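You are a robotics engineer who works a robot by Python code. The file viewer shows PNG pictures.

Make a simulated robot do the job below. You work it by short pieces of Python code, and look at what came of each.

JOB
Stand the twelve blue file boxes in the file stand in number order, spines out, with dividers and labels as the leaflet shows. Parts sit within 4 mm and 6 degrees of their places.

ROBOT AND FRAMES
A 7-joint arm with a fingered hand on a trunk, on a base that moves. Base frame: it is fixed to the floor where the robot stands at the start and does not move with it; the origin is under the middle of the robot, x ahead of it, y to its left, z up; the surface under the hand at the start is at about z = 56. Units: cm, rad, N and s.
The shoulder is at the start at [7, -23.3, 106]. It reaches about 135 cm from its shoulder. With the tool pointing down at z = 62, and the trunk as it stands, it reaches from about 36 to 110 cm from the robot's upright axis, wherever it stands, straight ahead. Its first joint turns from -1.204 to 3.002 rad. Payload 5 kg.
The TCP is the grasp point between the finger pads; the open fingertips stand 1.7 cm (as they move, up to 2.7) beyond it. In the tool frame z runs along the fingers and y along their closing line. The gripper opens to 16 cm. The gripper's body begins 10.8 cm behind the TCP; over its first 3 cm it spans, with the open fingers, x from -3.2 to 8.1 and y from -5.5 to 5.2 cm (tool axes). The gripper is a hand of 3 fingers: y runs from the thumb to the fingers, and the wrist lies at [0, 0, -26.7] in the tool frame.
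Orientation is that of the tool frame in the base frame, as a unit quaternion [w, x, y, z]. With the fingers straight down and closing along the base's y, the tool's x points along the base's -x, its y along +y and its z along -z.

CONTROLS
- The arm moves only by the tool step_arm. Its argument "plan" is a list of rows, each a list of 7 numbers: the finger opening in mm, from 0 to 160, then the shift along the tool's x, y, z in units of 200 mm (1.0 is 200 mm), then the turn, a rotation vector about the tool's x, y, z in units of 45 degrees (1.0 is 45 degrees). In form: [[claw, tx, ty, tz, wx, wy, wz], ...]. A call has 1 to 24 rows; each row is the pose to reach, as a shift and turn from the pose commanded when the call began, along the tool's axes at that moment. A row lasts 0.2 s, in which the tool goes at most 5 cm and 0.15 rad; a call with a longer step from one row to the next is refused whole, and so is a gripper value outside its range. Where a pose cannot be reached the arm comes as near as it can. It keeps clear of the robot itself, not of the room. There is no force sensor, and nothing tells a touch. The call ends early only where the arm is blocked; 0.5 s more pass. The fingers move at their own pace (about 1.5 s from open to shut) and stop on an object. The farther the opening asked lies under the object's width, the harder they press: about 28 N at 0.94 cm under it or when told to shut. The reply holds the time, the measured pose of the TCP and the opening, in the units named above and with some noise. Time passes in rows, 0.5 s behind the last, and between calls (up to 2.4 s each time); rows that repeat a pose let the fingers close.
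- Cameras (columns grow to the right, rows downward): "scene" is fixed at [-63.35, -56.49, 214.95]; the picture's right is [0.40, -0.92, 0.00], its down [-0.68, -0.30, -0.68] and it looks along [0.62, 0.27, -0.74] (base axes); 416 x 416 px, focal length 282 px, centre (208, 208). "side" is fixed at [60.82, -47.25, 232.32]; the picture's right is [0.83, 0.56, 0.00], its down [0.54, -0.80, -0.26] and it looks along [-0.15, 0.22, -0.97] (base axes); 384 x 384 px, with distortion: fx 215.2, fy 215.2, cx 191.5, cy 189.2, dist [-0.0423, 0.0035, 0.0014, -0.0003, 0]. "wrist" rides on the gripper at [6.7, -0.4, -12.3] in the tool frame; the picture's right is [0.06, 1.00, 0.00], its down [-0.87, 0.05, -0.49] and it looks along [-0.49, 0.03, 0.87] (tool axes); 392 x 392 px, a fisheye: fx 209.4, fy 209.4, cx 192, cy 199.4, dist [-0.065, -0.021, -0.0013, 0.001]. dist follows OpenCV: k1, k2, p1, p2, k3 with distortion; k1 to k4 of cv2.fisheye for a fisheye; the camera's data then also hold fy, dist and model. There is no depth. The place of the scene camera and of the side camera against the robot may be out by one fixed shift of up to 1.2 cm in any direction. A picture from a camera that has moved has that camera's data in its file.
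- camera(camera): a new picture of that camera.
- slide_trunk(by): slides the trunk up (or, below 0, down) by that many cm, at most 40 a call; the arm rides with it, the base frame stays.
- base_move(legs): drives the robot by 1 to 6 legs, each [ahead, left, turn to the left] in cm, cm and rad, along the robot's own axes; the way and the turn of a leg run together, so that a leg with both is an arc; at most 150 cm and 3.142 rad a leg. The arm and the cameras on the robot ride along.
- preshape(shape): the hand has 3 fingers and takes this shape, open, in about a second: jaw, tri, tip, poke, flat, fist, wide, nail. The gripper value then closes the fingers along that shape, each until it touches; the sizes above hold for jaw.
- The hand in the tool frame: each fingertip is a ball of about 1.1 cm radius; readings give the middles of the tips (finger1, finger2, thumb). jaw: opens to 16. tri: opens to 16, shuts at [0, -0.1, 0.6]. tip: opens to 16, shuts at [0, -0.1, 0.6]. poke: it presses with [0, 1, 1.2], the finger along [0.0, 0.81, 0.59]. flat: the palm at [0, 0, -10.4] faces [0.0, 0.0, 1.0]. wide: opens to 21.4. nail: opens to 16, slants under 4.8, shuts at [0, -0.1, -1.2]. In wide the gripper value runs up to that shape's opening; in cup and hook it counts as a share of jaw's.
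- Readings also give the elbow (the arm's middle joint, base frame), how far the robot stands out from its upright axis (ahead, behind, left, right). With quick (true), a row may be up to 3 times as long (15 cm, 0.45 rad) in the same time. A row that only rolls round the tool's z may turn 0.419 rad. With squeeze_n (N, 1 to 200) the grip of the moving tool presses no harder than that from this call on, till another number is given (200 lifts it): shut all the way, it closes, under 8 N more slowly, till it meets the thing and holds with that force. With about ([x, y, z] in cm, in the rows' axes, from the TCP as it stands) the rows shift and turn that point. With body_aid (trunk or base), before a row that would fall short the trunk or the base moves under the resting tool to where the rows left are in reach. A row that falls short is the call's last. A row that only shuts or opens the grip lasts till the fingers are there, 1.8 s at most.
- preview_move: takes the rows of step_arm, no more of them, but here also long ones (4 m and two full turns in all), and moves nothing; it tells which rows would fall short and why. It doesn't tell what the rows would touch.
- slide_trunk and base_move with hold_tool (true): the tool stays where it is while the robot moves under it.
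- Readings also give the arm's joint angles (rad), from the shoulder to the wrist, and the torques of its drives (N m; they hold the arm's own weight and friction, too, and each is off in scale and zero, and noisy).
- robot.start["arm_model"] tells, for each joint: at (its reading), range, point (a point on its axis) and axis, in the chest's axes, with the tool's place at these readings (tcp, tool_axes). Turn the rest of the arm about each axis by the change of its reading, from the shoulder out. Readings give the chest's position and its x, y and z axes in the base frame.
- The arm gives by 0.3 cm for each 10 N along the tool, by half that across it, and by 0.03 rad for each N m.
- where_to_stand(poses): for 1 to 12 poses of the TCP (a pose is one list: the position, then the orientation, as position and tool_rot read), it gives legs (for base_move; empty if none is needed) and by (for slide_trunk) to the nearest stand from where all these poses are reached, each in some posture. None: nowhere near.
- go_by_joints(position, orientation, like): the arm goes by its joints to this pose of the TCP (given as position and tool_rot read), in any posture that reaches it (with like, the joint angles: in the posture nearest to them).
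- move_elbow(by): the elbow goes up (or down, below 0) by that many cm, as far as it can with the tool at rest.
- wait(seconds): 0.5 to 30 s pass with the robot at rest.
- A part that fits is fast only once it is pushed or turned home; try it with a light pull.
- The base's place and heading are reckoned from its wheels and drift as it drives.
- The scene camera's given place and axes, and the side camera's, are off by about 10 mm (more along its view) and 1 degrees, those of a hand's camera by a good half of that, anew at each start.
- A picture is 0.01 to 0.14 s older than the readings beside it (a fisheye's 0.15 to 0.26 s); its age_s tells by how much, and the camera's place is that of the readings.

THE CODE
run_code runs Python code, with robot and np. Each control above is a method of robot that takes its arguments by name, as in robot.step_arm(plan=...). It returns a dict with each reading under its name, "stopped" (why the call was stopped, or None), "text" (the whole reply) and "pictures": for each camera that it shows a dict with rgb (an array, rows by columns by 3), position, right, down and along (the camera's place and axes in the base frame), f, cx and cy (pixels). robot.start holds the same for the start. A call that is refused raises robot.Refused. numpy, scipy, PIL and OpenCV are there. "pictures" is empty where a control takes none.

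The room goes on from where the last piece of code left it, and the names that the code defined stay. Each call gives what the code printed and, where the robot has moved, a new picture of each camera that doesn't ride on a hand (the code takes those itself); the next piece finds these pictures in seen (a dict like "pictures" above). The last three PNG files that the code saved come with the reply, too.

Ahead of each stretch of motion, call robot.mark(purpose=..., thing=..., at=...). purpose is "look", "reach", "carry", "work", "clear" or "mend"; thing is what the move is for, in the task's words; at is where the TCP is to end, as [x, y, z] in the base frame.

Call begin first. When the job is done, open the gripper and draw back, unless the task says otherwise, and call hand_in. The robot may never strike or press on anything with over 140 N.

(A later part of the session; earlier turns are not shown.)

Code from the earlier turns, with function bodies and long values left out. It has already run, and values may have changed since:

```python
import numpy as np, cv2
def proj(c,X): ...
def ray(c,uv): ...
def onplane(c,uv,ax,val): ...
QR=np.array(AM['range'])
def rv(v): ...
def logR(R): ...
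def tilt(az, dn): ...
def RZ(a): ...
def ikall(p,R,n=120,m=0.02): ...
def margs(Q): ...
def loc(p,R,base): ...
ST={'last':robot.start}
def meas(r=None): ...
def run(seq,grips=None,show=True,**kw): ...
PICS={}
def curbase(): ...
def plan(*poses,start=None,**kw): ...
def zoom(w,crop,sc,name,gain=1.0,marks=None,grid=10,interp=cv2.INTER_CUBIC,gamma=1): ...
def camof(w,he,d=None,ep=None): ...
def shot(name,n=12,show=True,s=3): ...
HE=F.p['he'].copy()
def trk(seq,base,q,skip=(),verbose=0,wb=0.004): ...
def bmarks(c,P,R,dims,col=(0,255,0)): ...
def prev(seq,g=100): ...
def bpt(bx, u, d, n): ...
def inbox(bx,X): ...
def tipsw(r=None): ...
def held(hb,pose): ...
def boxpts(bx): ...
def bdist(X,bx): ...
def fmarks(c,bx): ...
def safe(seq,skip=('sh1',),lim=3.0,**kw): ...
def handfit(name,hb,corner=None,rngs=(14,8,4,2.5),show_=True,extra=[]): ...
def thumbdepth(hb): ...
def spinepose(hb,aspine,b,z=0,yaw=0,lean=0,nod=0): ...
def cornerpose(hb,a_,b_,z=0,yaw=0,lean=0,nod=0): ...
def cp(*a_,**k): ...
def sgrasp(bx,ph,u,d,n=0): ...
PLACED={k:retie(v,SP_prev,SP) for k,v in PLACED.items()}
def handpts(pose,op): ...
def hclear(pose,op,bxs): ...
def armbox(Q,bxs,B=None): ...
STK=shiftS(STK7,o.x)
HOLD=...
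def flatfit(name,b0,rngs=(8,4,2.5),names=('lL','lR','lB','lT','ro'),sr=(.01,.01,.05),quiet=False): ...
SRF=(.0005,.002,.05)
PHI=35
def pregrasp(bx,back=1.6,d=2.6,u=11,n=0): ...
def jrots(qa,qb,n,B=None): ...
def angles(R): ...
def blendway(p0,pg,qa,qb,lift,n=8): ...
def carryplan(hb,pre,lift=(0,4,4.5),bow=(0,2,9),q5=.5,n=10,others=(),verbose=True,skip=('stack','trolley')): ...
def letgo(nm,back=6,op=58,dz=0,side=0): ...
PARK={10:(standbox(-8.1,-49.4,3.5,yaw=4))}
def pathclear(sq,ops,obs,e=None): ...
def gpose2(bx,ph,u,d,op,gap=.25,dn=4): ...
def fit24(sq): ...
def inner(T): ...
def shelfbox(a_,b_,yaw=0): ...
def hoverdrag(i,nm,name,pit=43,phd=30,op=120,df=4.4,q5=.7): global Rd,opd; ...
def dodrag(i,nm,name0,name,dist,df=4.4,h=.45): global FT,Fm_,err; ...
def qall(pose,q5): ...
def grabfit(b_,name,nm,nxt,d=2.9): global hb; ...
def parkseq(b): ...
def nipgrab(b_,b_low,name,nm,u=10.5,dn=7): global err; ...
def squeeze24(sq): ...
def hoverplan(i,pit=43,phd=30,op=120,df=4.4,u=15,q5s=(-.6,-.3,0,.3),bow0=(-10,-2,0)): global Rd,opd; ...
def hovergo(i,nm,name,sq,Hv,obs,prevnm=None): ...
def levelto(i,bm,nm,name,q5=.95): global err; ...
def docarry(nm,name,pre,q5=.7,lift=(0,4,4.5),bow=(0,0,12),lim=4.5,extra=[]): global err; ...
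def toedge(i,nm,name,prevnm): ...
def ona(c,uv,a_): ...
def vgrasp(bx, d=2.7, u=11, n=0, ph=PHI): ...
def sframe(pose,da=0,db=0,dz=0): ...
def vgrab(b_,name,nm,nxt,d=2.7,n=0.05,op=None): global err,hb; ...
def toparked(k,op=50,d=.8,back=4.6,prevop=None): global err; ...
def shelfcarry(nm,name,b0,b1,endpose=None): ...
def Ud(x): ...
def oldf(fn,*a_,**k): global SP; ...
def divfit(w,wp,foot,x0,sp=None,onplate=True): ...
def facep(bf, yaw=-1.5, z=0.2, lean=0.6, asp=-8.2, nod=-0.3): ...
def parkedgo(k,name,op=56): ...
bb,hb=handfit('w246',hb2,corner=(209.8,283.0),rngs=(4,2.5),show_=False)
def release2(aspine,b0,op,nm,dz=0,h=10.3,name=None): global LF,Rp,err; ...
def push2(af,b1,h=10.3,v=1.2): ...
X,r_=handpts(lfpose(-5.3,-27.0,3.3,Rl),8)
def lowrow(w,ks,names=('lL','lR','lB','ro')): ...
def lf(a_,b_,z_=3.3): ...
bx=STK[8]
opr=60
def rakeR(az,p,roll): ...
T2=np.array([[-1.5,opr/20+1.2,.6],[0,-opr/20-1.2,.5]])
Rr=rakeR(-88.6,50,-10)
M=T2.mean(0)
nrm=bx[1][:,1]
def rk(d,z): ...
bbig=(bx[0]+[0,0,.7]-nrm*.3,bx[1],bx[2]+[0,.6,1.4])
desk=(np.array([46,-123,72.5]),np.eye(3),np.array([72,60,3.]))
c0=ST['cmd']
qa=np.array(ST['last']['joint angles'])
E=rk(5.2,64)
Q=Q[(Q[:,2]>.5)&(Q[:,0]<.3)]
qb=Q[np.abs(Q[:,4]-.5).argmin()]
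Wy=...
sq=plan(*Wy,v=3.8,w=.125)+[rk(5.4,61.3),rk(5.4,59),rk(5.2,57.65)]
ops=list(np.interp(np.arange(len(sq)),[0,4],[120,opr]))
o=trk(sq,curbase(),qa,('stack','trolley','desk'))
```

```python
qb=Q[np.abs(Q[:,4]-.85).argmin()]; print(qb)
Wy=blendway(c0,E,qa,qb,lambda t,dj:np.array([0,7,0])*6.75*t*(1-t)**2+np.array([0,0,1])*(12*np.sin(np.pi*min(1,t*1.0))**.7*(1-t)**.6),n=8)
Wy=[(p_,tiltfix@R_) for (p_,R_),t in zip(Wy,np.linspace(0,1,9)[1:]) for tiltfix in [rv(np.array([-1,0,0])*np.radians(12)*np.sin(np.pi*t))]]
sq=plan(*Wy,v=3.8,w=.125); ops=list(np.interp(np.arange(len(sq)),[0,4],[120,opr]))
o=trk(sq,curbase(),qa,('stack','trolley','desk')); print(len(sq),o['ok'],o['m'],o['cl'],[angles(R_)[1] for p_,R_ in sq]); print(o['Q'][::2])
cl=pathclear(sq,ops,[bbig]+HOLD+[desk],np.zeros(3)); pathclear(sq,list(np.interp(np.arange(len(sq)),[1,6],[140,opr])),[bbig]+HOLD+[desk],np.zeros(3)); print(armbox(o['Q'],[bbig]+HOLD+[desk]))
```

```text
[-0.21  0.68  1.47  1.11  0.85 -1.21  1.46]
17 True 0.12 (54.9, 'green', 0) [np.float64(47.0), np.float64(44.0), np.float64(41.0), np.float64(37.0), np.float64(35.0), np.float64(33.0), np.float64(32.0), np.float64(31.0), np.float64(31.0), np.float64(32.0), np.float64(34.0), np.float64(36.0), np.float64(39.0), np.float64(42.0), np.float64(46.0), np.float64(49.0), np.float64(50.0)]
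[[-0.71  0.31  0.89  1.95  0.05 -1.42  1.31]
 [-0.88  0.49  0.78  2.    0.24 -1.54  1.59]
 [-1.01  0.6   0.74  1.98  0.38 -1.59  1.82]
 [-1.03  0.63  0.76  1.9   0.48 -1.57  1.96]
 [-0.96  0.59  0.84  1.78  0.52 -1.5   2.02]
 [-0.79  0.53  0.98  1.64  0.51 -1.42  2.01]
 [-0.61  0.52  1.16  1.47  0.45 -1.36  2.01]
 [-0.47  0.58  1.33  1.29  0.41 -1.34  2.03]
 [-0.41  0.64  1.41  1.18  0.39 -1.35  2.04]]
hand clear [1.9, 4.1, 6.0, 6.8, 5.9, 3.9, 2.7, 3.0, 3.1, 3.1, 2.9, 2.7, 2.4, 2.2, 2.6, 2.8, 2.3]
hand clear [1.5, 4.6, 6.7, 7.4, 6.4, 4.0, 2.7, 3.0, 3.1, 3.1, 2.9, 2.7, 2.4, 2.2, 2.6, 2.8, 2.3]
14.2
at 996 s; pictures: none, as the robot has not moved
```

```python
print(angles(c0[1]),angles(Rr))
az0,p0_,_=angles(c0[1]); r0=np.degrees(logR(tilt(az0,p0_).T@c0[1]))[2]; print(r0)
ts=np.linspace(0,1,11)[1:]; Wy=[]
for t in ts:
    pos=c0[0]+(E[0]-c0[0])*t+np.array([0,7,0])*6.75*t*(1-t)**2+np.array([0,0,1])*(12*np.sin(np.pi*t)**.7*(1-t)**.6 if t<1 else 0)
    az=az0+(-88.6-az0)*t**2.2+10*np.sin(np.pi*t)*(1-t); s_=min(1,t*1.15); Wy.append((pos,rakeR(az,p0_+(50-p0_)*t,r0+(-10-r0)*s_)))
Wy[-1]=E
sq=plan(*Wy,v=3.8,w=.125); ops=list(np.interp(np.arange(len(sq)),[0,4],[120,opr]))
o=trk(sq,curbase(),qa,('stack','trolley','desk')); print(len(sq),o['ok'],o['m'],o['cl']); print(o['Q'][::2])
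cl=pathclear(sq,ops,[bbig]+HOLD+[desk],np.zeros(3)); pathclear(sq,list(np.interp(np.arange(len(sq)),[1,6],[140,opr])),[bbig]+HOLD+[desk],np.zeros(3)); print(armbox(o['Q'],[bbig]+HOLD+[desk])); prev(sq,60)
```

```text
[-62.  49.   0.] [-89.  50.  80.]
-90.10583697524002
17 True 0.49 (48.8, 'green', 4)
[[-0.65  0.26  0.96  1.95 -0.02 -1.41  1.26]
 [-0.51  0.21  1.13  2.02 -0.04 -1.48  1.23]
 [-0.41  0.22  1.26  1.99  0.01 -1.5   1.26]
 [-0.37  0.27  1.33  1.9   0.1  -1.49  1.34]
 [-0.37  0.33  1.36  1.79  0.2  -1.47  1.46]
 [-0.37  0.39  1.38  1.66  0.32 -1.44  1.57]
 [-0.37  0.47  1.39  1.51  0.43 -1.4   1.68]
 [-0.35  0.57  1.41  1.31  0.54 -1.35  1.79]
 [-0.36  0.65  1.42  1.16  0.55 -1.32  1.85]]
hand clear [1.8, 3.8, 5.3, 6.0, 6.1, 4.5, 3.7, 3.9, 3.9, 3.8, 3.6, 3.4, 3.2, 2.8, 2.5, 3.1, 2.3]
hand clear [1.4, 4.1, 6.0, 7.0, 6.9, 4.6, 3.7, 3.9, 3.9, 3.8, 3.6, 3.4, 3.2, 2.8, 2.5, 3.1, 2.3]
14.8
every row is in reach
fingertips at the last pose, as now bent (base frame): [[22.1, -93.2, 66.1], [21.6, -90.9, 64.2], [37.8, -89.4, 63.5]]
at 996 s; pictures: scene, side
```

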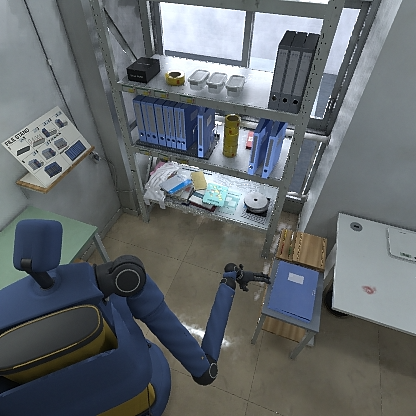

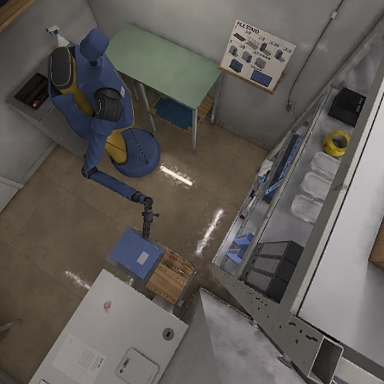

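```python
robot.mark(purpose='reach',thing='file box A-09 (its far edge)',at=[float(x) for x in rk(5.2,57.65)[0]])
r=run(sq,ops); w=shot('w259',show=False); c=camof(w,HE); print(inbox(bx,tipsw()).tolist())
zoom(w,(0,0,392,392),2.6,'z1.png',marks=bmarks(c,*bx)+bmarks(c,*HOLD[4],col=(255,255,0)),gain=1.3,grid=20)
```

```text
t 999.9 stop None pos [29.72, -90.15, 64.79] open 6.0 q [-0.372, 0.63, 1.405, 1.21, 0.562, -1.349, 1.857] elbow [-11.15, -42.83, 77.61] base [-48.7, 4.1, 0.815] chest [-48.29, 3.26, 118.15]
  err [-0.04  0.15 -0.11] [ 0.38  0.01 -0.01]
[[12.4, 31.3, 6.2], [11.9, 29.0, 4.3], [20.2, 29.1, 4.4]]
at 1000 s; pictures: scene, side, z1.png
```

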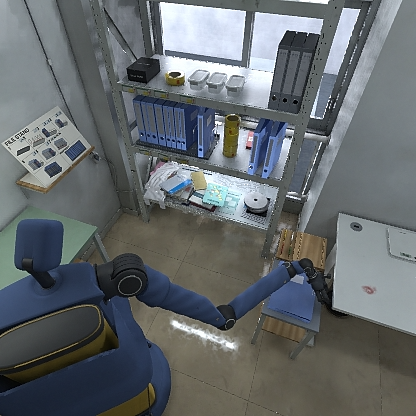

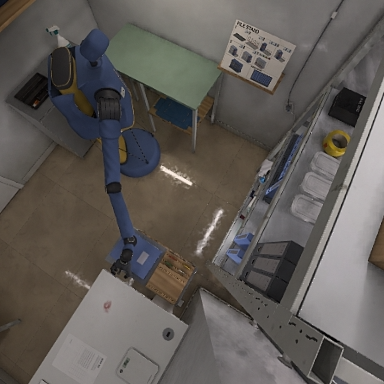

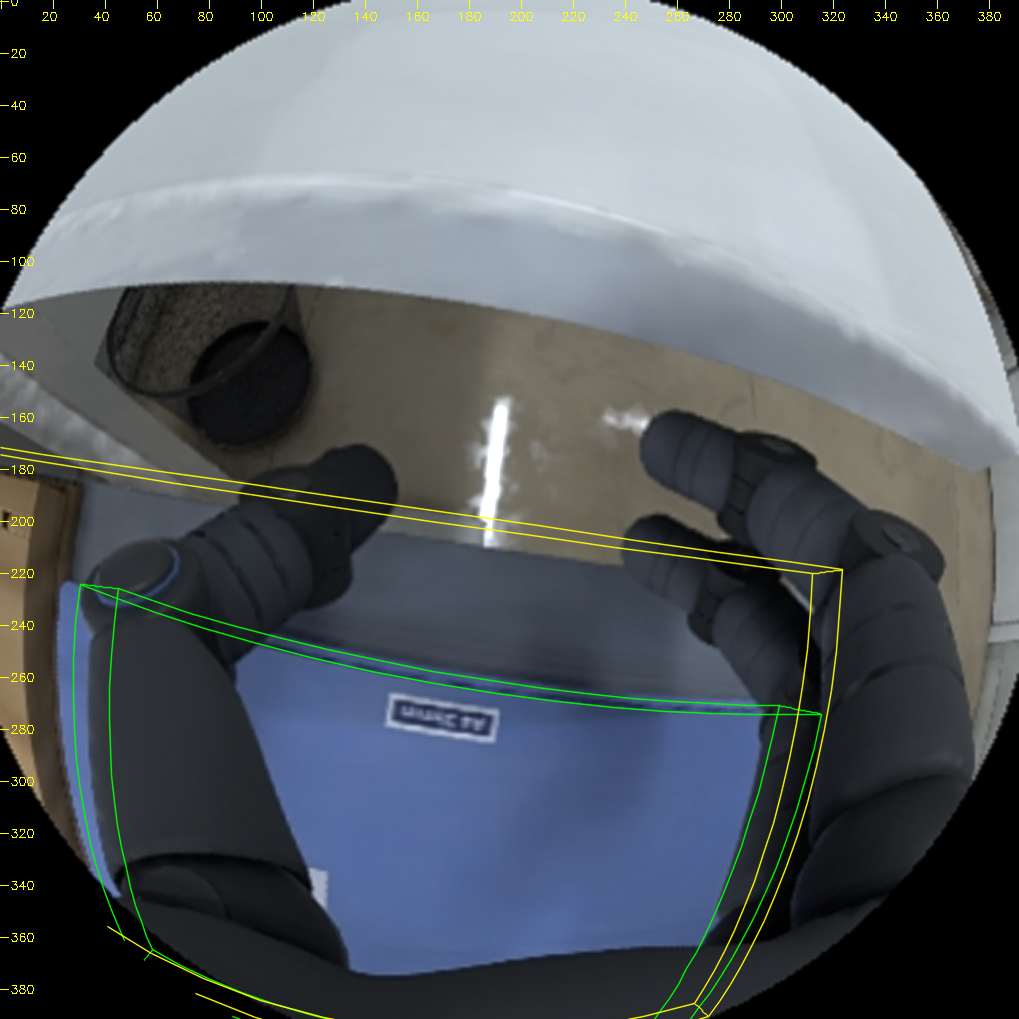

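```python
print(c['position'].round(1))
for z_ in (73,74,75): print(z_,onplane(c,np.array([(100,67.5),(190,70.5),(280,96)]),z_).round(1).tolist())
print([ (c['position']+ray(c,(190,114))[0]*((y_-c['position'][1])/ray(c,(190,114))[0][1])).round(1).tolist() for y_ in (-92,-93,-94)])
X,r_=handpts(rk(5.2,57.65),opr); m_=X[:,2]+r_>69; print('farthest hand point above z=69: y',(X[m_,1]-r_[m_]).min())
```

```text
[ 31.6 -87.3  77.6]
Traceback (most recent call last):
  File "code552", line 2, in <module>
    for z_ in (73,74,75): print(z_,onplane(c,np.array([(100,67.5),(190,70.5),(280,96)]),z_).round(1).tolist())
                                   ~~~~~~~^^^^^^^^^^^^^^^^^^^^^^^^^^^^^^^^^^^^^^^^^^^^^^^^^
TypeError: onplane() missing 1 required positional argument: 'val'
at 1000 s; pictures: none, as the robot has not moved
```

```python
for z_ in (73,74,75): print(z_,np.array(onplane(c,np.array([(100,67.5),(190,70.5),(280,96)]),2,z_)).round(1).tolist())
print([ (c['position']+ray(c,(190,114))[0]*((y_-c['position'][1])/ray(c,(190,114))[0][1])).round(1).tolist() for y_ in (-90,-91,-92,-93)])
X,r_=handpts(rk(5.2,57.65),opr); m_=X[:,2]+r_>69; print('farthest hand point above z=69: y',(X[m_,1]-r_[m_]).min())
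```

```text
73 [[34.9, -91.7, 73.0], [31.9, -92.0, 73.0], [28.9, -92.3, 73.0]]
74 [[34.2, -90.8, 74.0], [31.9, -91.0, 74.0], [29.5, -91.2, 74.0]]
75 [[33.4, -89.8, 75.0], [31.8, -90.0, 75.0], [30.1, -90.1, 75.0]]
[[31.6, -90.0, 73.5], [31.6, -91.0, 72.0], [31.5, -92.0, 70.5], [31.5, -93.0, 69.0]]
farthest hand point above z=69: y -88.89646717846036
at 1000 s; pictures: none, as the robot has not moved
```

```python
err=w['tp'][0]-ST['cmd'][0]; err*=.5
s0=[rk(5.0,61.5),rk(5.0,59.2),rk(4.8,57.75)]; s1=[rk(d_,57.7) for d_ in (3.9,2.7,1.3,-.2,-1.7,-3.0,-3.8)]; sq=[(p_-err,R_) for p_,R_ in s0+s1]
o=trk(sq,curbase(),ST['last']['joint angles'],('stack','trolley','desk')); print(o['ok'],o['m'],o['q'],armbox(o['Q'],[bbig]+HOLD+[desk])); tq0=np.array(ST['last']['joint torques'])
robot.mark(purpose='work',thing='file box A-09 (rake it to the edge)',at=[float(x) for x in s1[-1][0]])
r=run(sq,opr); w=shot('w260',show=False); c=camof(w,HE); bn=(bx[0]+nrm*7.1,bx[1],bx[2]); print(inbox(bn,tipsw()).tolist())
zoom(w,(0,0,392,392),2.6,'z1.png',marks=bmarks(c,*bn)+bmarks(c,*HOLD[4],col=(255,255,0)),gain=1.3,grid=20)
```

```text
True 0.66 [-0.35  0.54  1.25  1.28  0.69 -1.35  1.88] 10.4
t 1003.0 stop None pos [29.45, -81.48, 58.5] open 6.0 q [-0.377, 0.527, 1.239, 1.326, 0.656, -1.377, 1.93] elbow [-15.56, -40.38, 74.49] base [-48.7, 4.1, 0.815] chest [-48.32, 3.3, 118.16]
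  err [-0.06 -0.12 -0.16] [0.02 0.04 0.16]
[[12.4, 29.8, -0.0], [11.9, 27.4, -2.0], [20.2, 27.5, -1.9]]
at 1003 s; pictures: scene, side, z1.png
```

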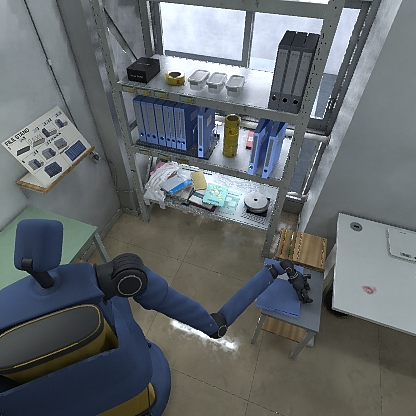

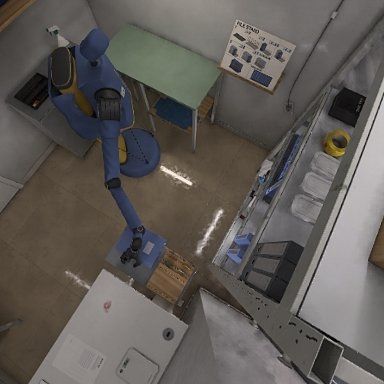

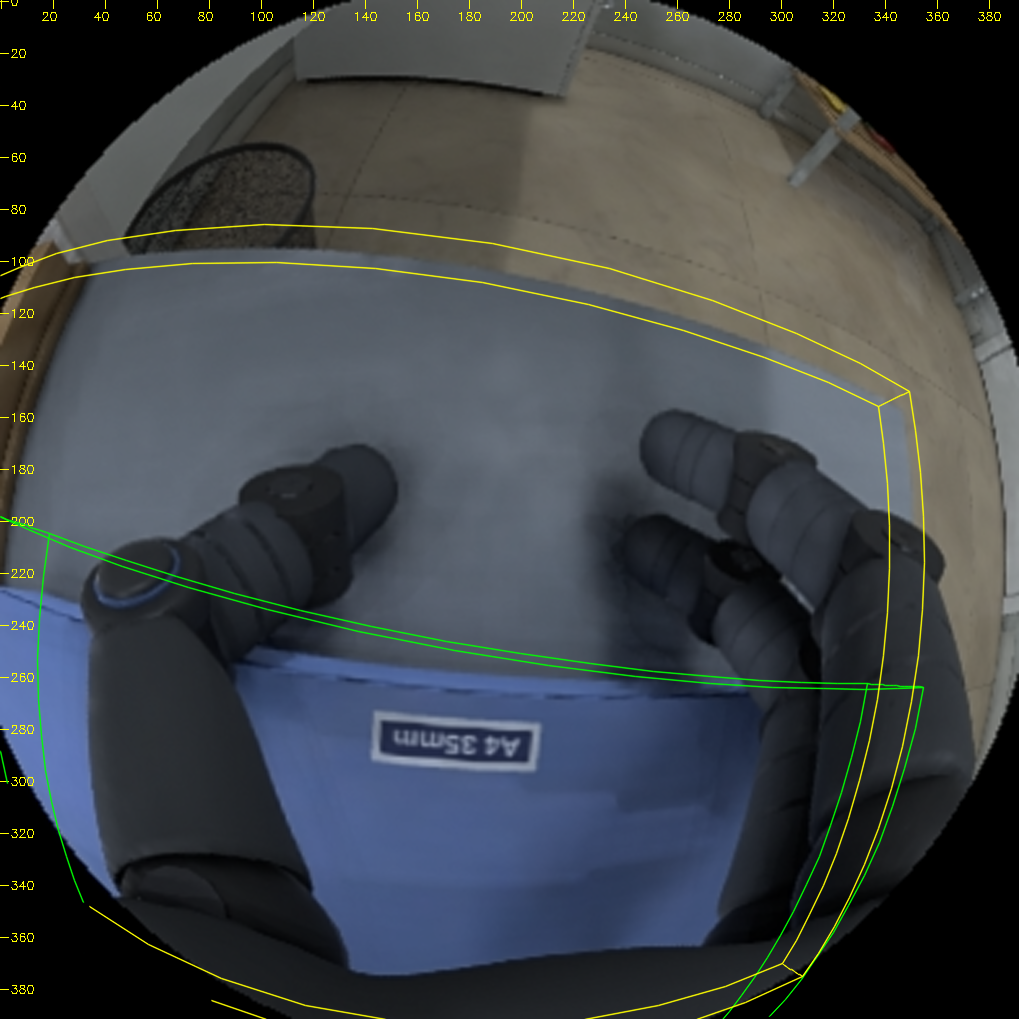

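```python
X=np.array(onplane(c,np.array([(3,226.5),(28,235),(100,254),(160,263),(220,266.5),(280,267.5)]),2,59.7)); print(X.round(1)); k_=np.polyfit(X[:,0],X[:,1],1); yw=np.degrees(np.arctan(k_[0])); print(yw,np.polyval(k_,29.8))
Rb=RZ(np.radians(yw)); cen=np.array([bx[0][0],np.polyval(k_,bx[0][0]),57.75])+Rb@[0,12,0]; cen[0]=bx[0][0]-.2; bn=(cen,Rb,bx[2]); print(bpt(bn,11,0,-1.75))
cs=seen['side']; zoom(cs,(95,210,175,290),11,'z1.png',gain=1.3,grid=10,marks=[(proj(cs,np.array([bpt(bn,u_,d_,0) for u_,d_ in ((0,0),(32,0),(32,24),(0,24),(0,0))]))+[-3.1,1.2],(0,255,0),1)])
```

```text
[[ 43.6 -75.5  59.7]
 [ 40.2 -75.9  59.7]
 [ 34.5 -76.5  59.7]
 [ 31.  -76.9  59.7]
 [ 27.6 -77.3  59.7]
 [ 23.4 -77.7  59.7]]
6.1902573925278395 -77.00073243203354
[ 22.67 -53.75  57.75]
at 1003 s; pictures: z1.png
```

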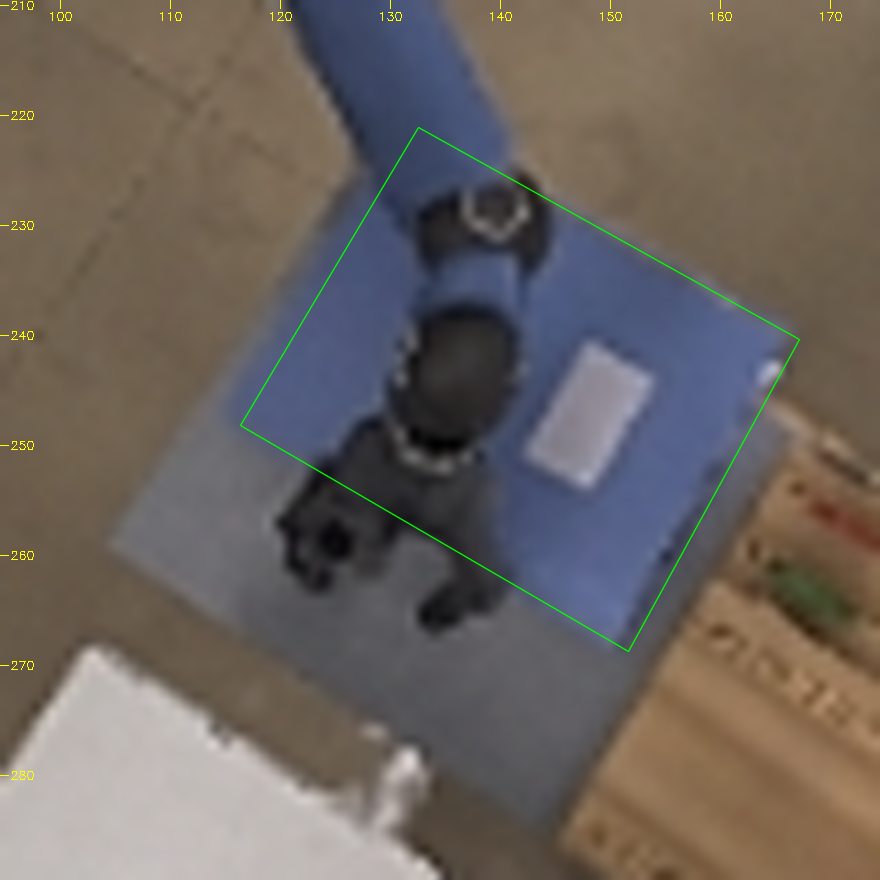

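```python
bn=(bn[0]+[-.5,.2,0],bn[1],bn[2]); STK[8]=bn; nrm=bn[1][:,1]; bbig=(bn[0]+[0,0,.5]-nrm*.3,bn[1],bn[2]+[0,.6,1.0])
pg=pregrasp(bn,back=2.6); c0=ST['cmd']; az1,p1,_=angles(pg[1]); az1=np.degrees(np.arctan2(pg[1][1,2],pg[1][0,2])); r1=np.degrees(logR(tilt(az1,0).T@pg[1]))[2]; print(az1,r1,pg[0])
Pk=[(c0[0]+[0,-.8,2.5],0.0),(c0[0]+[-.3,1,6.5],.08),(np.array([27,-70,68.5]),.3),(np.array([24,-58,68.5]),.55),(pg[0]+[-1.5,5.5,7],.8),(pg[0]+[-2,6,2],.95),(pg[0]+[-1,3.2,.2],1),(pg[0],1)]
Wy=[(p_,rakeR(-88.6+(az1+88.6)*min(1,t*1.4),50*(1-t)**1.2,-10+(r1+10)*t**1.1)) for p_,t in Pk]; Wy[-1]=pg
sq=plan(*Wy,v=3.8,w=.125); ops=[opr]*len(sq)
o=trk(sq,curbase(),ST['last']['joint angles'],('stack','trolley','desk')); print(len(sq),o['ok'],o['m'],o['cl']); print(o['Q'][::2])
cl=pathclear(sq,ops,[bbig]+HOLD+[desk],np.zeros(3)); print(armbox(o['Q'],[bbig]+HOLD+[desk]))
```

```text
-48.80974260747215 -90.0 [ 21.81 -53.14  57.75]
20 True 0.06 (51.6, 'green', 17)
[[-0.37  0.55  1.26  1.3   0.64 -1.38  1.92]
 [-0.49  0.51  1.2   1.47  0.63 -1.41  1.87]
 [-0.63  0.46  1.09  1.65  0.64 -1.39  1.82]
 [-0.83  0.48  0.9   1.8   0.74 -1.37  1.82]
 [-1.07  0.63  0.64  1.89  1.04 -1.36  1.78]
 [-0.91  0.53  0.54  1.95  1.41 -1.11  1.13]
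 [-0.79  0.35  0.51  2.02  1.39 -0.83  0.78]
 [-0.74  0.24  0.44  2.01  1.33 -0.56  0.61]
 [-0.69  0.19  0.4   1.86  1.32 -0.37  0.48]
 [-0.68  0.22  0.45  1.73  1.25 -0.33  0.5 ]]
hand clear [1.4, 3.2, 3.2, 3.8, 4.5, 4.9, 4.8, 4.5, 4.3, 4.0, 3.8, 3.3, 3.2, 4.6, 5.7, 5.7, 5.1, 2.4, 0.5, 0.4]
11.2
at 1003 s; pictures: none, as the robot has not moved
```

```python
qa=np.array(ST['last']['joint angles']); best=None
for q5 in (.6,.8,1.0):
    qb=qall(pg,q5); J=jrots(qa,qb,20); tsJ=np.linspace(0,1,21)
    def Rat(t):
        i=int(round(t*20)); return rv(logR(c0[1]@J[0][1].T)*(1-t))@rv(logR(pg[1]@J[-1][1].T)*t)@J[i][1]
    Pk=[(c0[0]+[0,-.8,2.5],0.0),(c0[0]+[-.3,1,6.5],.05),(np.array([28,-70,68.5]),.25),(np.array([25.5,-58,68.5]),.5),(pg[0]+[0,5.5,7],.75),(pg[0]+[-1.2,6,2],.9),(pg[0]+[-1,3.2,.2],1),(pg[0],1)]
    Wy=[(p_,Rat(t)) for p_,t in Pk]; Wy[-1]=pg; sq=plan(*Wy,v=3.8,w=.125)
    o=trk(sq,curbase(),qa,('stack','trolley','desk')); print(q5,len(sq),o['ok'],o['m'],o['q'],o['Q'][:,0].min().round(2),o['Q'][:,4].max().round(2)); cl=pathclear(sq,opr,[bbig]+HOLD+[desk],np.zeros(3))
    if best is None or o['m']>best[0]: best=(o['m'],sq,o)
sq=best[1]; print(best[2]['Q'][::2],armbox(best[2]['Q'],[bbig]+HOLD))
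```

```text
Traceback (most recent call last):
  File "code557", line 8, in <module>
    o=trk(sq,curbase(),qa,('stack','trolley','desk')); print(q5,len(sq),o['ok'],o['m'],o['q'],o['Q'][:,0].min().round(2),o['Q'][:,4].max().round(2)); cl=pathclear(sq,opr,[bbig]+HOLD+[desk],np.zeros(3))
                                                                                              ~^^^^^
KeyError: 'Q'
at 1003 s; pictures: none, as the robot has not moved
```

```python
best=None
def tryway(Wy,lab):
    global best
    sq=plan(*Wy,v=3.8,w=.125); o=trk(sq,curbase(),qa,('stack','trolley','desk'))
    if not o['ok']: print(lab,'bad',o['why']); return
    cl=min(hclear(p_,opr,[bbig]+HOLD+[desk]) for p_ in sq[1:-2]); tr=np.abs(np.diff(np.vstack([qa,o['Q']]),axis=0)).sum()
    print(lab,len(sq),o['m'],o['q'],o['Q'][:,0].min().round(2),o['Q'][:,4].max().round(2),cl,tr.round(1))
    if cl>2 and (best is None or o['m']-.05*tr>best[0]): best=(o['m']-.05*tr,sq,o)
Pk=[(c0[0]+[0,-.8,2.5],0.0),(c0[0]+[-.3,1,6.5],.08),(np.array([28,-70,68.5]),.3),(np.array([25.5,-58,68.5]),.55),(pg[0]+[0,5.5,7],.8),(pg[0]+[-1.2,6,2],.95),(pg[0]+[-1,3.2,.2],1),(pg[0],1)]
for ka in (1.4,2,2.6):
  for ep in (1.2,.8):
    for er in (.7,1.1):
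        Wy=[(p_,rakeR(-88.6+(az1+88.6)*min(1,t*ka),50*(1-t)**ep,-10+(r1+10)*t**er)) for p_,t in Pk]; Wy[-1]=pg; tryway(Wy,(ka,ep,er))
sq=best[1]; print(best[2]['Q'][::2],armbox(best[2]['Q'],[bbig]+HOLD))
```

```text
(1.4, 1.2, 0.7) 21 0.03 [-0.69  0.23  0.46  1.72  1.23 -0.34  0.53] -1.1 1.44 2.3 8.0
(1.4, 1.2, 1.1) 20 0.03 [-0.69  0.23  0.46  1.72  1.23 -0.34  0.53] -1.1 1.44 2.4 7.8
(1.4, 0.8, 0.7) 21 0.04 [-0.7   0.25  0.43  1.71  1.26 -0.36  0.54] -1.1 1.42 2.3 8.1
(1.4, 0.8, 1.1) 21 0.04 [-0.7   0.25  0.43  1.71  1.26 -0.36  0.54] -1.1 1.42 2.3 7.8
(2, 1.2, 0.7) 22 0.16 [-0.68  0.2   0.49  1.72  1.2  -0.32  0.51] -0.93 1.3 2.3 7.1
(2, 1.2, 1.1) 21 0.16 [-0.68  0.2   0.49  1.72  1.2  -0.32  0.51] -0.93 1.3 2.3 7.0
(2, 0.8, 0.7) 22 0.22 [-0.67  0.19  0.5   1.72  1.19 -0.31  0.51] -0.85 1.25 2.3 7.3
(2, 0.8, 1.1) 21 0.15 [-0.69  0.23  0.46  1.72  1.23 -0.34  0.53] -0.93 1.32 2.4 7.5
(2.6, 1.2, 0.7) 22 0.15 [-0.68  0.22  0.48  1.72  1.22 -0.33  0.52] -0.98 1.32 2.3 8.1
(2.6, 1.2, 1.1) 21 0.36 [-0.54  0.02  0.74  1.75  0.94 -0.17  0.39] -0.57 0.98 2.4 6.8
(2.6, 0.8, 0.7) 22 0.34 [-0.52 -0.    0.76  1.75  0.91 -0.16  0.38] -0.63 0.95 2.3 7.5
(2.6, 0.8, 1.1) 21 0.27 [-0.66  0.17  0.53  1.72  1.16 -0.29  0.5 ] -0.77 1.2 2.4 7.8
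[[-0.37  0.55  1.26  1.3   0.64 -1.38  1.93]
 [-0.43  0.5   1.26  1.46  0.58 -1.37  1.83]
 [-0.46  0.41  1.27  1.61  0.48 -1.29  1.72]
 [-0.48  0.31  1.27  1.75  0.35 -1.19  1.64]
 [-0.55  0.23  1.2   1.86  0.32 -1.09  1.55]
 [-0.53  0.14  1.11  1.95  0.48 -0.93  1.23]
 [-0.57  0.08  0.95  2.02  0.69 -0.77  0.94]
 [-0.52 -0.    0.81  2.04  0.88 -0.54  0.6 ]
 [-0.52 -0.04  0.73  1.96  0.95 -0.32  0.42]
 [-0.53 -0.02  0.69  1.8   0.98 -0.16  0.35]
 [-0.54  0.02  0.74  1.75  0.94 -0.17  0.39]] 11.2
at 1003 s; pictures: none, as the robot has not moved
```

```python
robot.mark(purpose='reach',thing='file box A-09',at=[float(x) for x in pg[0]])
r=run(sq,opr); w=shot('w261',show=False); c=camof(w,HE); b9_=flatfit('w261',bn,rngs=(16,10,6,4,2.5),sr=SRF); print(inbox(b9_,tipsw()).tolist())
zoom(w,(0,0,392,392),2.5,'z1.png',marks=fmarks(c,b9_)+bmarks(c,*HOLD[4],col=(255,255,0)),gain=1.2,grid=20)
```

```text
t 1008.3 stop None pos [21.74, -52.94, 57.64] open 6.0 q [-0.639, 0.134, 0.555, 1.754, 1.133, -0.272, 0.464] elbow [-41.26, -35.65, 71.78] base [-48.7, 4.1, 0.815] chest [-48.65, 3.52, 118.12]
  err [-0.07  0.2  -0.11] [ 0.36 -0.04 -0.12]
d(u,v,n) [-0.54 -0.35 -0.12] rot(u,v,n) [-0.    0.16  0.15] sd deg [0.03 0.07 0.18] {'lL': (20, 0.7), 'lR': (20, 0.5), 'lB': (8, 0.4), 'lT': (8, -0.2), 'ro': (24, 0.1)}
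  spine@11 [ 21.67 -53.95  57.63] yaw 6.3 n [0. 0. 1.]
[[12.8, -1.4, 2.3], [10.2, 0.4, 2.2], [11.5, -0.6, -6.0]]
at 1008 s; pictures: scene, side, z1.png
```

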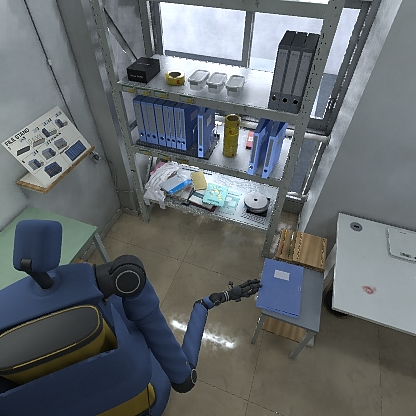

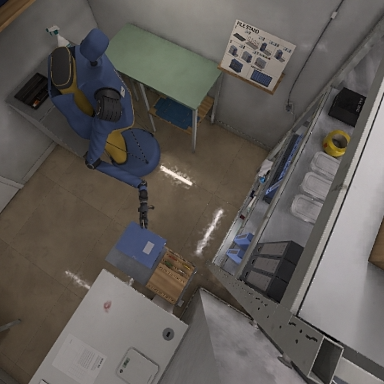

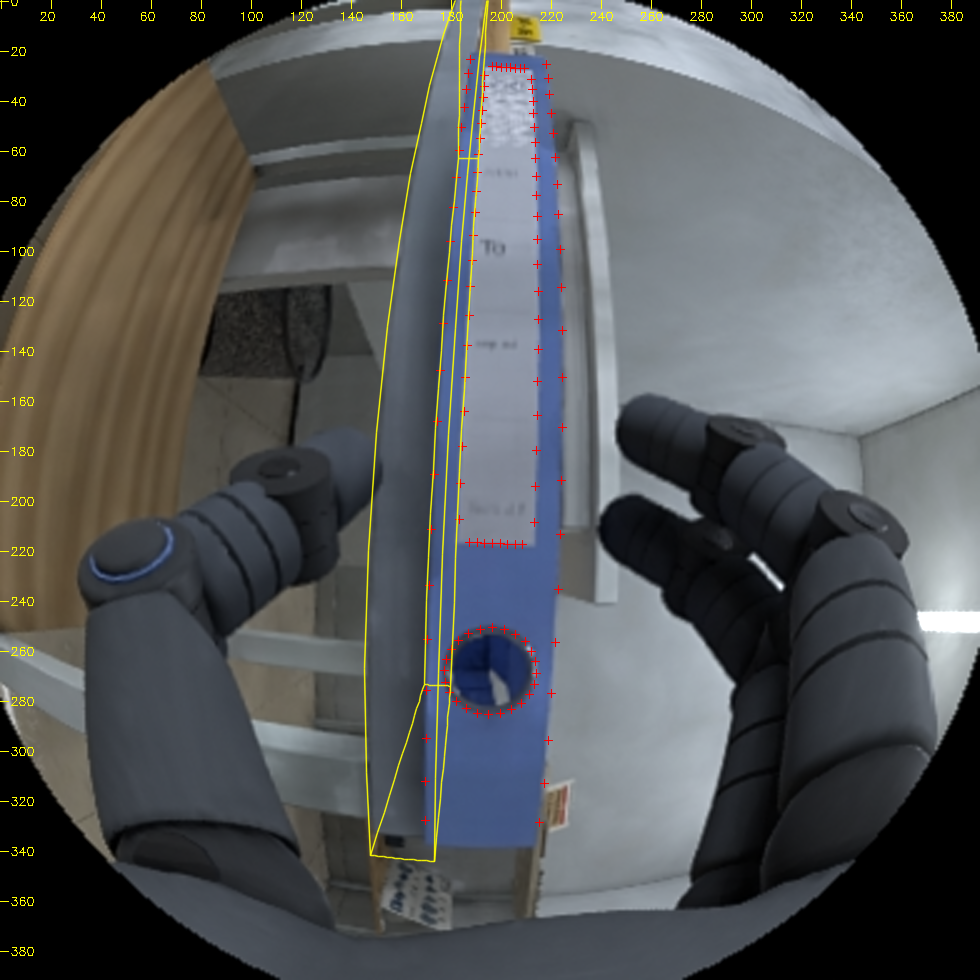

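```python
g=sgrasp(b9_,PHI,11,2.6,n=.05); print([hclear(g,op,[HOLD[4]]) for op in (54,33)])
ST['grip']=54; bb=grabfit(b9_,'w261','A-09','w262',d=2.65); del STK[8]; print(thumbdepth(hb))
```

```text
[np.float64(1.0), np.float64(1.0)]
{'ok': True, 'q': array([-0.67,  0.16,  0.59,  1.71,  1.08, -0.28,  0.53]), 'm': 0.35, 'cl': (43.9, 'desk', 2)}
t 1010.4 stop None pos [21.68, -56.3, 57.77] open 3.15 q [-0.672, 0.15, 0.586, 1.726, 1.093, -0.276, 0.517] elbow [-41.51, -37.52, 73.16] base [-48.69, 4.1, 0.815] chest [-48.66, 3.49, 118.12]
  err [-0.    0.01 -0.09] [-0.09 -0.11  0.14]
[[12.3, 2.0, 0.9], [9.8, 3.7, 0.9], [11.0, 2.7, -4.3]]
d(u,v,n) [-0.07  0.07  0.09] rot(u,v,n) [-0.04 -0.05  0.24] sd deg [0.18 0.06 0.13] {'lL': (20, 0.6), 'lR': (20, 0.7), 'lB': (8, 0.3), 'lT': (8, -0.3), 'ro': (24, 0.1)}
[[12.4, 2.1, 0.8], [9.8, 3.7, 0.8], [11.0, 2.7, -4.4]]
2.692221700961607
at 1010 s; pictures: scene, side
```

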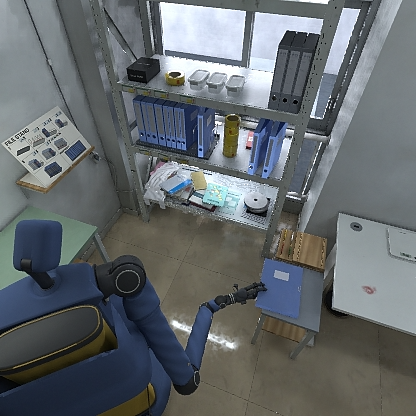

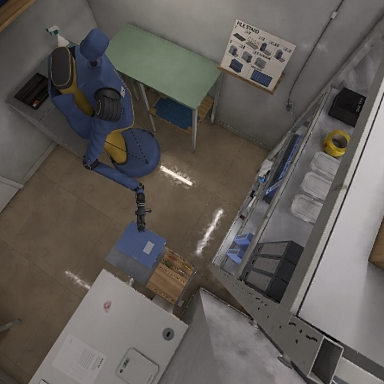

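```python
err=meas()[0]-ST['cmd'][0]
pre=cornerpose(hb,-12.8,-42.5,3.2,yaw=22,nod=-4); oth=HOLD+list(PARK.values())+list(PLACED.values())
for q5 in (.5,.8):
    sq,o,cl=carryplan(hb,pre,others=oth,q5=q5,bow=(-2,2,12),lift=(0,4,8),verbose=False)
    print(q5,len(sq),o['q'],o['m'],[round(float(c[1]),1) for c in cl],[round(float(c[0][0]),1) for c in cl])
```

```text
{'ok': True, 'q': array([-0.02,  0.56,  0.33,  1.81,  0.3 ,  0.19,  2.08]), 'm': 0.24, 'cl': (40.5, 'tape', 27)}
0.5 28 [-0.02  0.56  0.33  1.81  0.3   0.19  2.08] 0.24 [1.6, 2.7, 5.1, 8.0, 10.3, 13.6, 15.6, 16.6, 17.8, 18.9, 20.2, 19.3, 17.3, 15.6, 13.8, 12.7, 12.8, 13.4, 14.8, 15.5, 16.0, 13.1, 10.6, 9.3, 7.8, 5.8, 6.3, 7.3] [16.5, 18.1, 20.0, 21.9, 23.6, 25.1, 27.0, 29.1, 30.0, 27.7, 25.5, 23.5, 22.0, 21.1, 20.7, 20.4, 19.5, 18.1, 16.4, 14.5, 12.6, 10.6, 8.8, 6.8, 5.1, 3.7, 3.8, 4.1]
{'ok': True, 'q': array([-0.02,  0.57,  0.32,  1.81,  0.32,  0.19,  2.09]), 'm': 0.25, 'cl': (40.5, 'tape', 27)}
0.8 28 [-0.02  0.57  0.32  1.81  0.32  0.19  2.09] 0.25 [1.6, 2.7, 5.0, 8.0, 10.3, 13.6, 15.3, 16.3, 17.4, 18.6, 20.0, 19.6, 17.7, 16.2, 14.4, 13.1, 13.1, 13.6, 14.8, 15.6, 16.3, 13.9, 11.4, 9.8, 7.9, 5.8, 6.3, 7.3] [16.5, 18.1, 20.0, 21.8, 23.6, 25.1, 27.0, 29.1, 30.1, 27.9, 25.7, 23.8, 22.6, 21.8, 21.5, 21.2, 20.2, 18.8, 17.0, 15.0, 13.0, 10.9, 9.0, 7.0, 5.2, 3.8, 3.8, 4.1]
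at 1010 s; pictures: none, as the robot has not moved
```

```python
bb,hb2=docarry('A-09','w263',pre,q5=.8,lift=(0,4,8),bow=(-2,2,12),extra=[PLACED[7],PLACED[8],PARK[10]])
```

```text
{'ok': True, 'q': array([-0.02,  0.57,  0.32,  1.81,  0.32,  0.19,  2.09]), 'm': 0.25, 'cl': (40.5, 'tape', 27)}
{'ok': True, 'q': array([-0.02,  0.58,  0.31,  1.81,  0.33,  0.19,  2.1 ]), 'm': 0.25, 'cl': (40.5, 'tape', 22)}
23 [2.0, 3.2, 6.5, 9.6, 13.4, 15.5, 16.7, 18.1, 19.6, 19.6, 17.3, 15.2, 13.3, 13.1, 13.8, 15.3, 16.0, 14.0, 10.9, 9.1, 6.3, 6.1, 7.3] [16.6, 18.6, 20.9, 23.2, 25.0, 27.3, 29.9, 28.9, 26.2, 23.9, 22.3, 21.6, 21.3, 20.2, 18.4, 16.0, 13.5, 11.0, 8.6, 6.1, 4.1, 3.8, 4.1]
t 1016.0 stop None pos [56.42, 10.47, 104.52] open 3.12 q [-0.047, 0.651, 0.234, 1.827, 0.435, 0.155, 2.135] elbow [-0.87, -29.85, 74.0] base [-48.69, 4.1, 0.815] chest [-48.19, 3.67, 118.27]
  err [ 0.09 -0.21 -0.01] [-0.22  0.18  0.4 ]
d(u,v,n) [ 0.24 -0.08  0.13] rot(u,v,n) [ 0.08  0.82 -4.59] sd deg [0.3  0.05 0.11] {'lL': (20, -0.1), 'lR': (20, -0.2), 'lB': (8, -0.2), 'lT': (8, 0.1), 'ro': (24, -0.1)}
centre [-24.93 -45.7   17.63] fore-bottom [-13.96 -41.48   1.45] spine-bottom [-36.15 -50.61   1.82] yaw 22.3 lean -1.2 nod 0.5
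inner corner pred [195.5 281.5]
2.547148588665216
at 1016 s; pictures: scene, side, z1.png, z2.png
```

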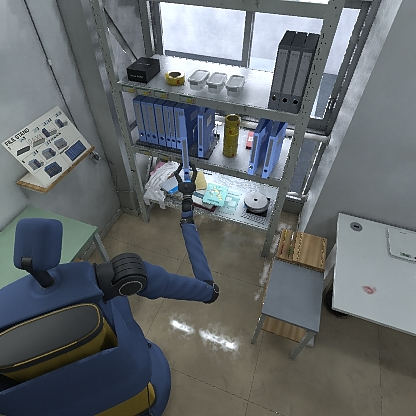

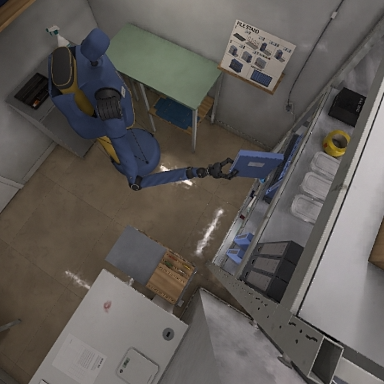

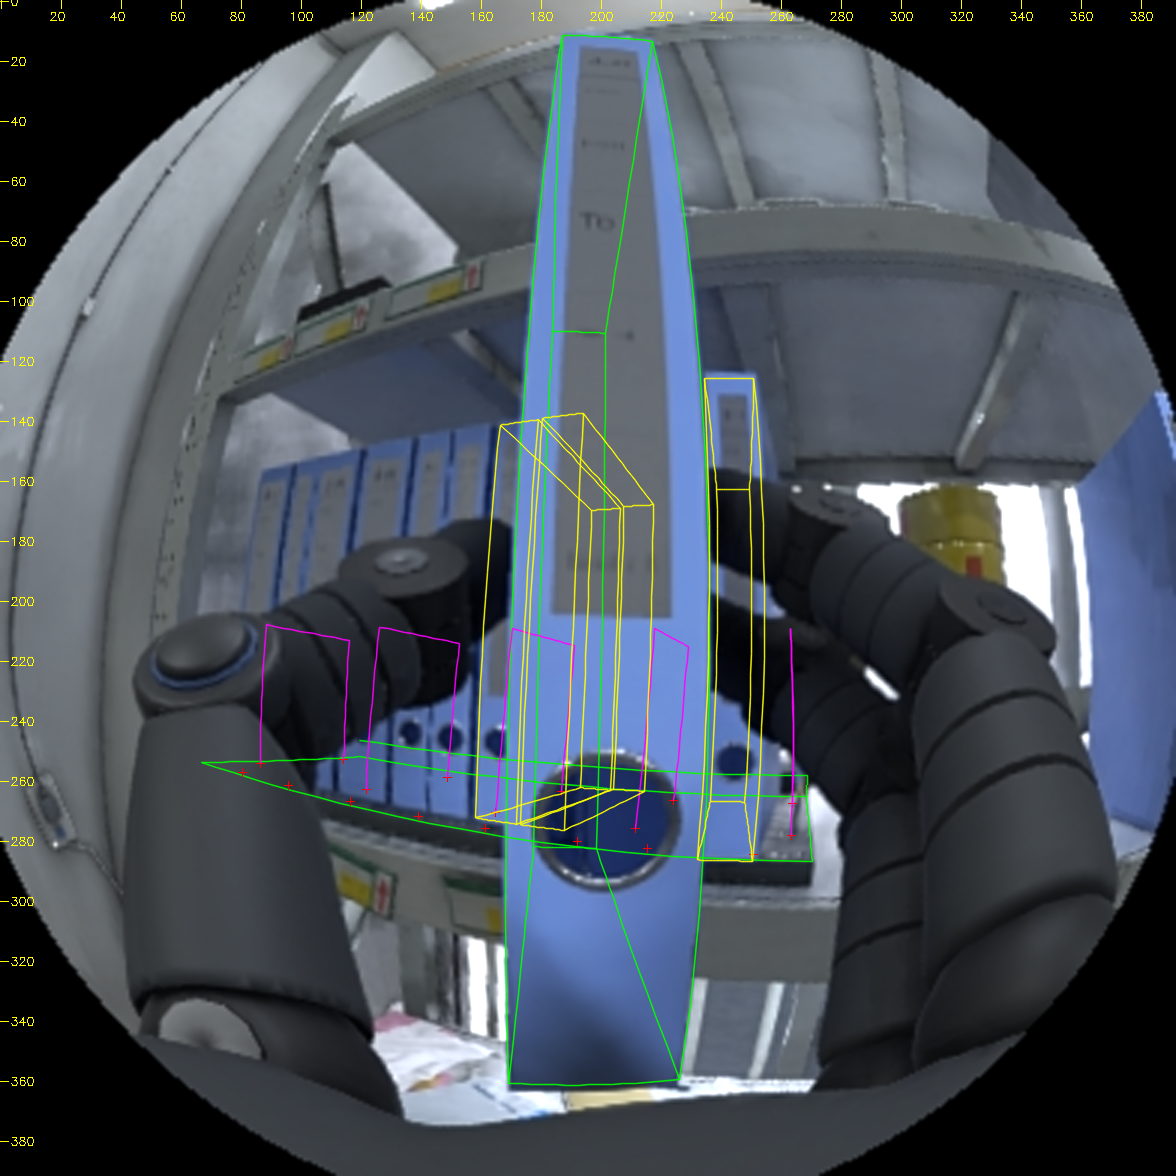

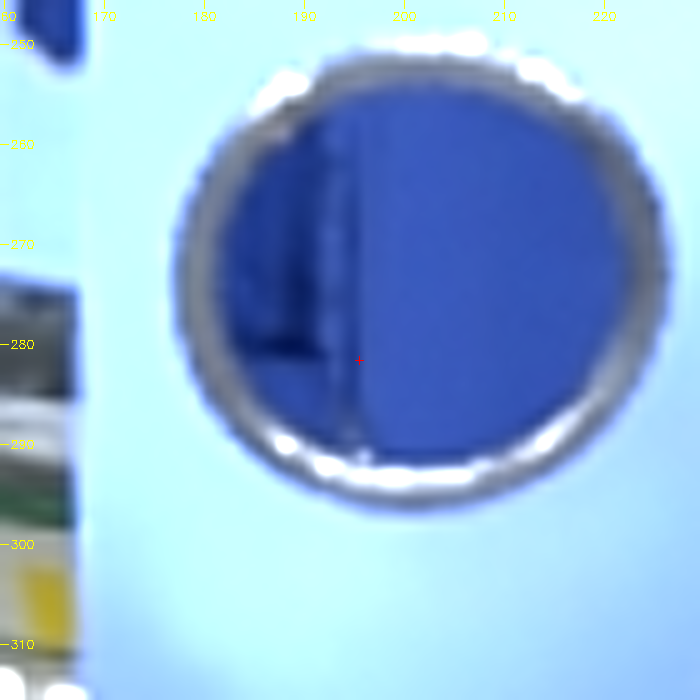

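```python
bb,hb=handfit('w263',hb2,corner=(191.7,281.6),rngs=(4,2.5),show_=False); err=PICS['w263']['tp'][0]-ST['cmd'][0]; err[1]*=.6
def wedge(bw):
    Wy=[cp(-7,bw+.2,1.0,yaw=22,nod=.3,lean=-.6),cp(-2.8,bw+.42,.85,yaw=22,nod=.3,lean=-.6),cp(-1.0,bw+.8,.8,yaw=22,nod=.3,lean=-.6),cp(1.0,bw+.85,.75,yaw=22,nod=.3,lean=-.6)]
    Wy+=[cp(a_,bw+b_,.7,yaw=y_,nod=.3,lean=-.4) for a_,b_,y_ in ((1.4,.75,17),(1.9,.72,12),(2.5,.67,7.5),(3.3,.6,4.8),(4.5,.6,3.5),(6,.7,3.2))]
    return plan(*Wy[:2],v=2.6,ease=(True,False))+Wy[2:]
sq=wedge(-42); print(len(sq),[round(float(np.linalg.norm(b_[0]-a_[0])),1) for a_,b_ in zip([ST['cmd']]+sq[:-1],sq)])
o=safe(sq); print([round(float(bdist(boxpts(held(hb,(p_+err,R_))),PARK[10])),1) for p_,R_ in sq],[round(float(bdist(boxpts(held(hb,(p_+err,R_))),PLACED[8])),1) for p_,R_ in sq]); pathclear(sq,33,[PARK[10],PLACED[8]],err)
robot.mark(purpose='carry',thing='file box A-09',at=[float(x) for x in spinepose(hb,-8.05,-39.85,0)[0]])
r=run(sq,12); bb,hb2=handfit('w264',hb,extra=[PLACED[8],PARK[10]])
```

```text
d(u,v,n) [0.   0.01 0.  ] rot(u,v,n) [ 1.54  0.   -0.03] sd deg [0.12 0.05 0.08] {'lL': (20, -0.1), 'lR': (20, -0.1), 'lB': (8, -0.1), 'lT': (8, 0.1), 'ro': (24, -0.1)}
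centre [-25.06 -45.41  17.62] fore-bottom [-14.23 -40.9    1.43] spine-bottom [-36.17 -50.62   1.82] yaw 23.9 lean -1.2 nod 0.5
13 [1.2, 2.4, 2.4, 2.4, 2.4, 1.8, 2.0, 1.7, 1.9, 1.7, 1.2, 1.3, 1.5]
{'ok': True, 'q': array([0.48, 0.49, 0.03, 1.28, 0.6 , 0.26, 1.85]), 'm': 0.74, 'cl': (27.5, 'tape', 6)}
[7.1, 6.3, 5.6, 4.9, 4.1, 3.8, 3.0, 3.8, 4.6, 5.4, 5.5, 5.4, 5.3] [9.1, 6.8, 4.5, 2.3, 0.3, -0.1, -0.2, -0.1, -0.1, -0.1, -0.0, -0.0, -0.1]
hand clear [21.5, 19.2, 16.9, 14.6, 12.2, 10.4, 8.4, 8.6, 8.7, 8.9, 8.6, 7.8, 6.7]
t 1019.1 stop None pos [73.55, 21.02, 103.46] open 3.02 q [0.476, 0.483, 0.035, 1.309, 0.599, 0.25, 1.829] elbow [9.85, -5.98, 75.83] base [-48.7, 4.1, 0.815] chest [-48.03, 3.84, 118.13]
  err [-0.08 -0.18 -0.09] [ 0.31  0.   -0.13]
d(u,v,n) [ 0.12  0.01 -0.12] rot(u,v,n) [ 0.05 -1.12 -1.77] sd deg [0.29 0.05 0.11] {'lL': (20, -0.1), 'lR': (20, -0.1), 'lB': (8, -0.2), 'lT': (8, 0.1), 'ro': (24, -0.1)}
centre [ -6.   -40.19  16.45] fore-bottom [  5.39 -39.27   0.03] spine-bottom [-18.56 -40.59   0.89] yaw 3.2 lean 0.9 nod 2.1
inner corner pred [189.6 285.5]
at 1019 s; pictures: scene, side, z1.png, z2.png
```

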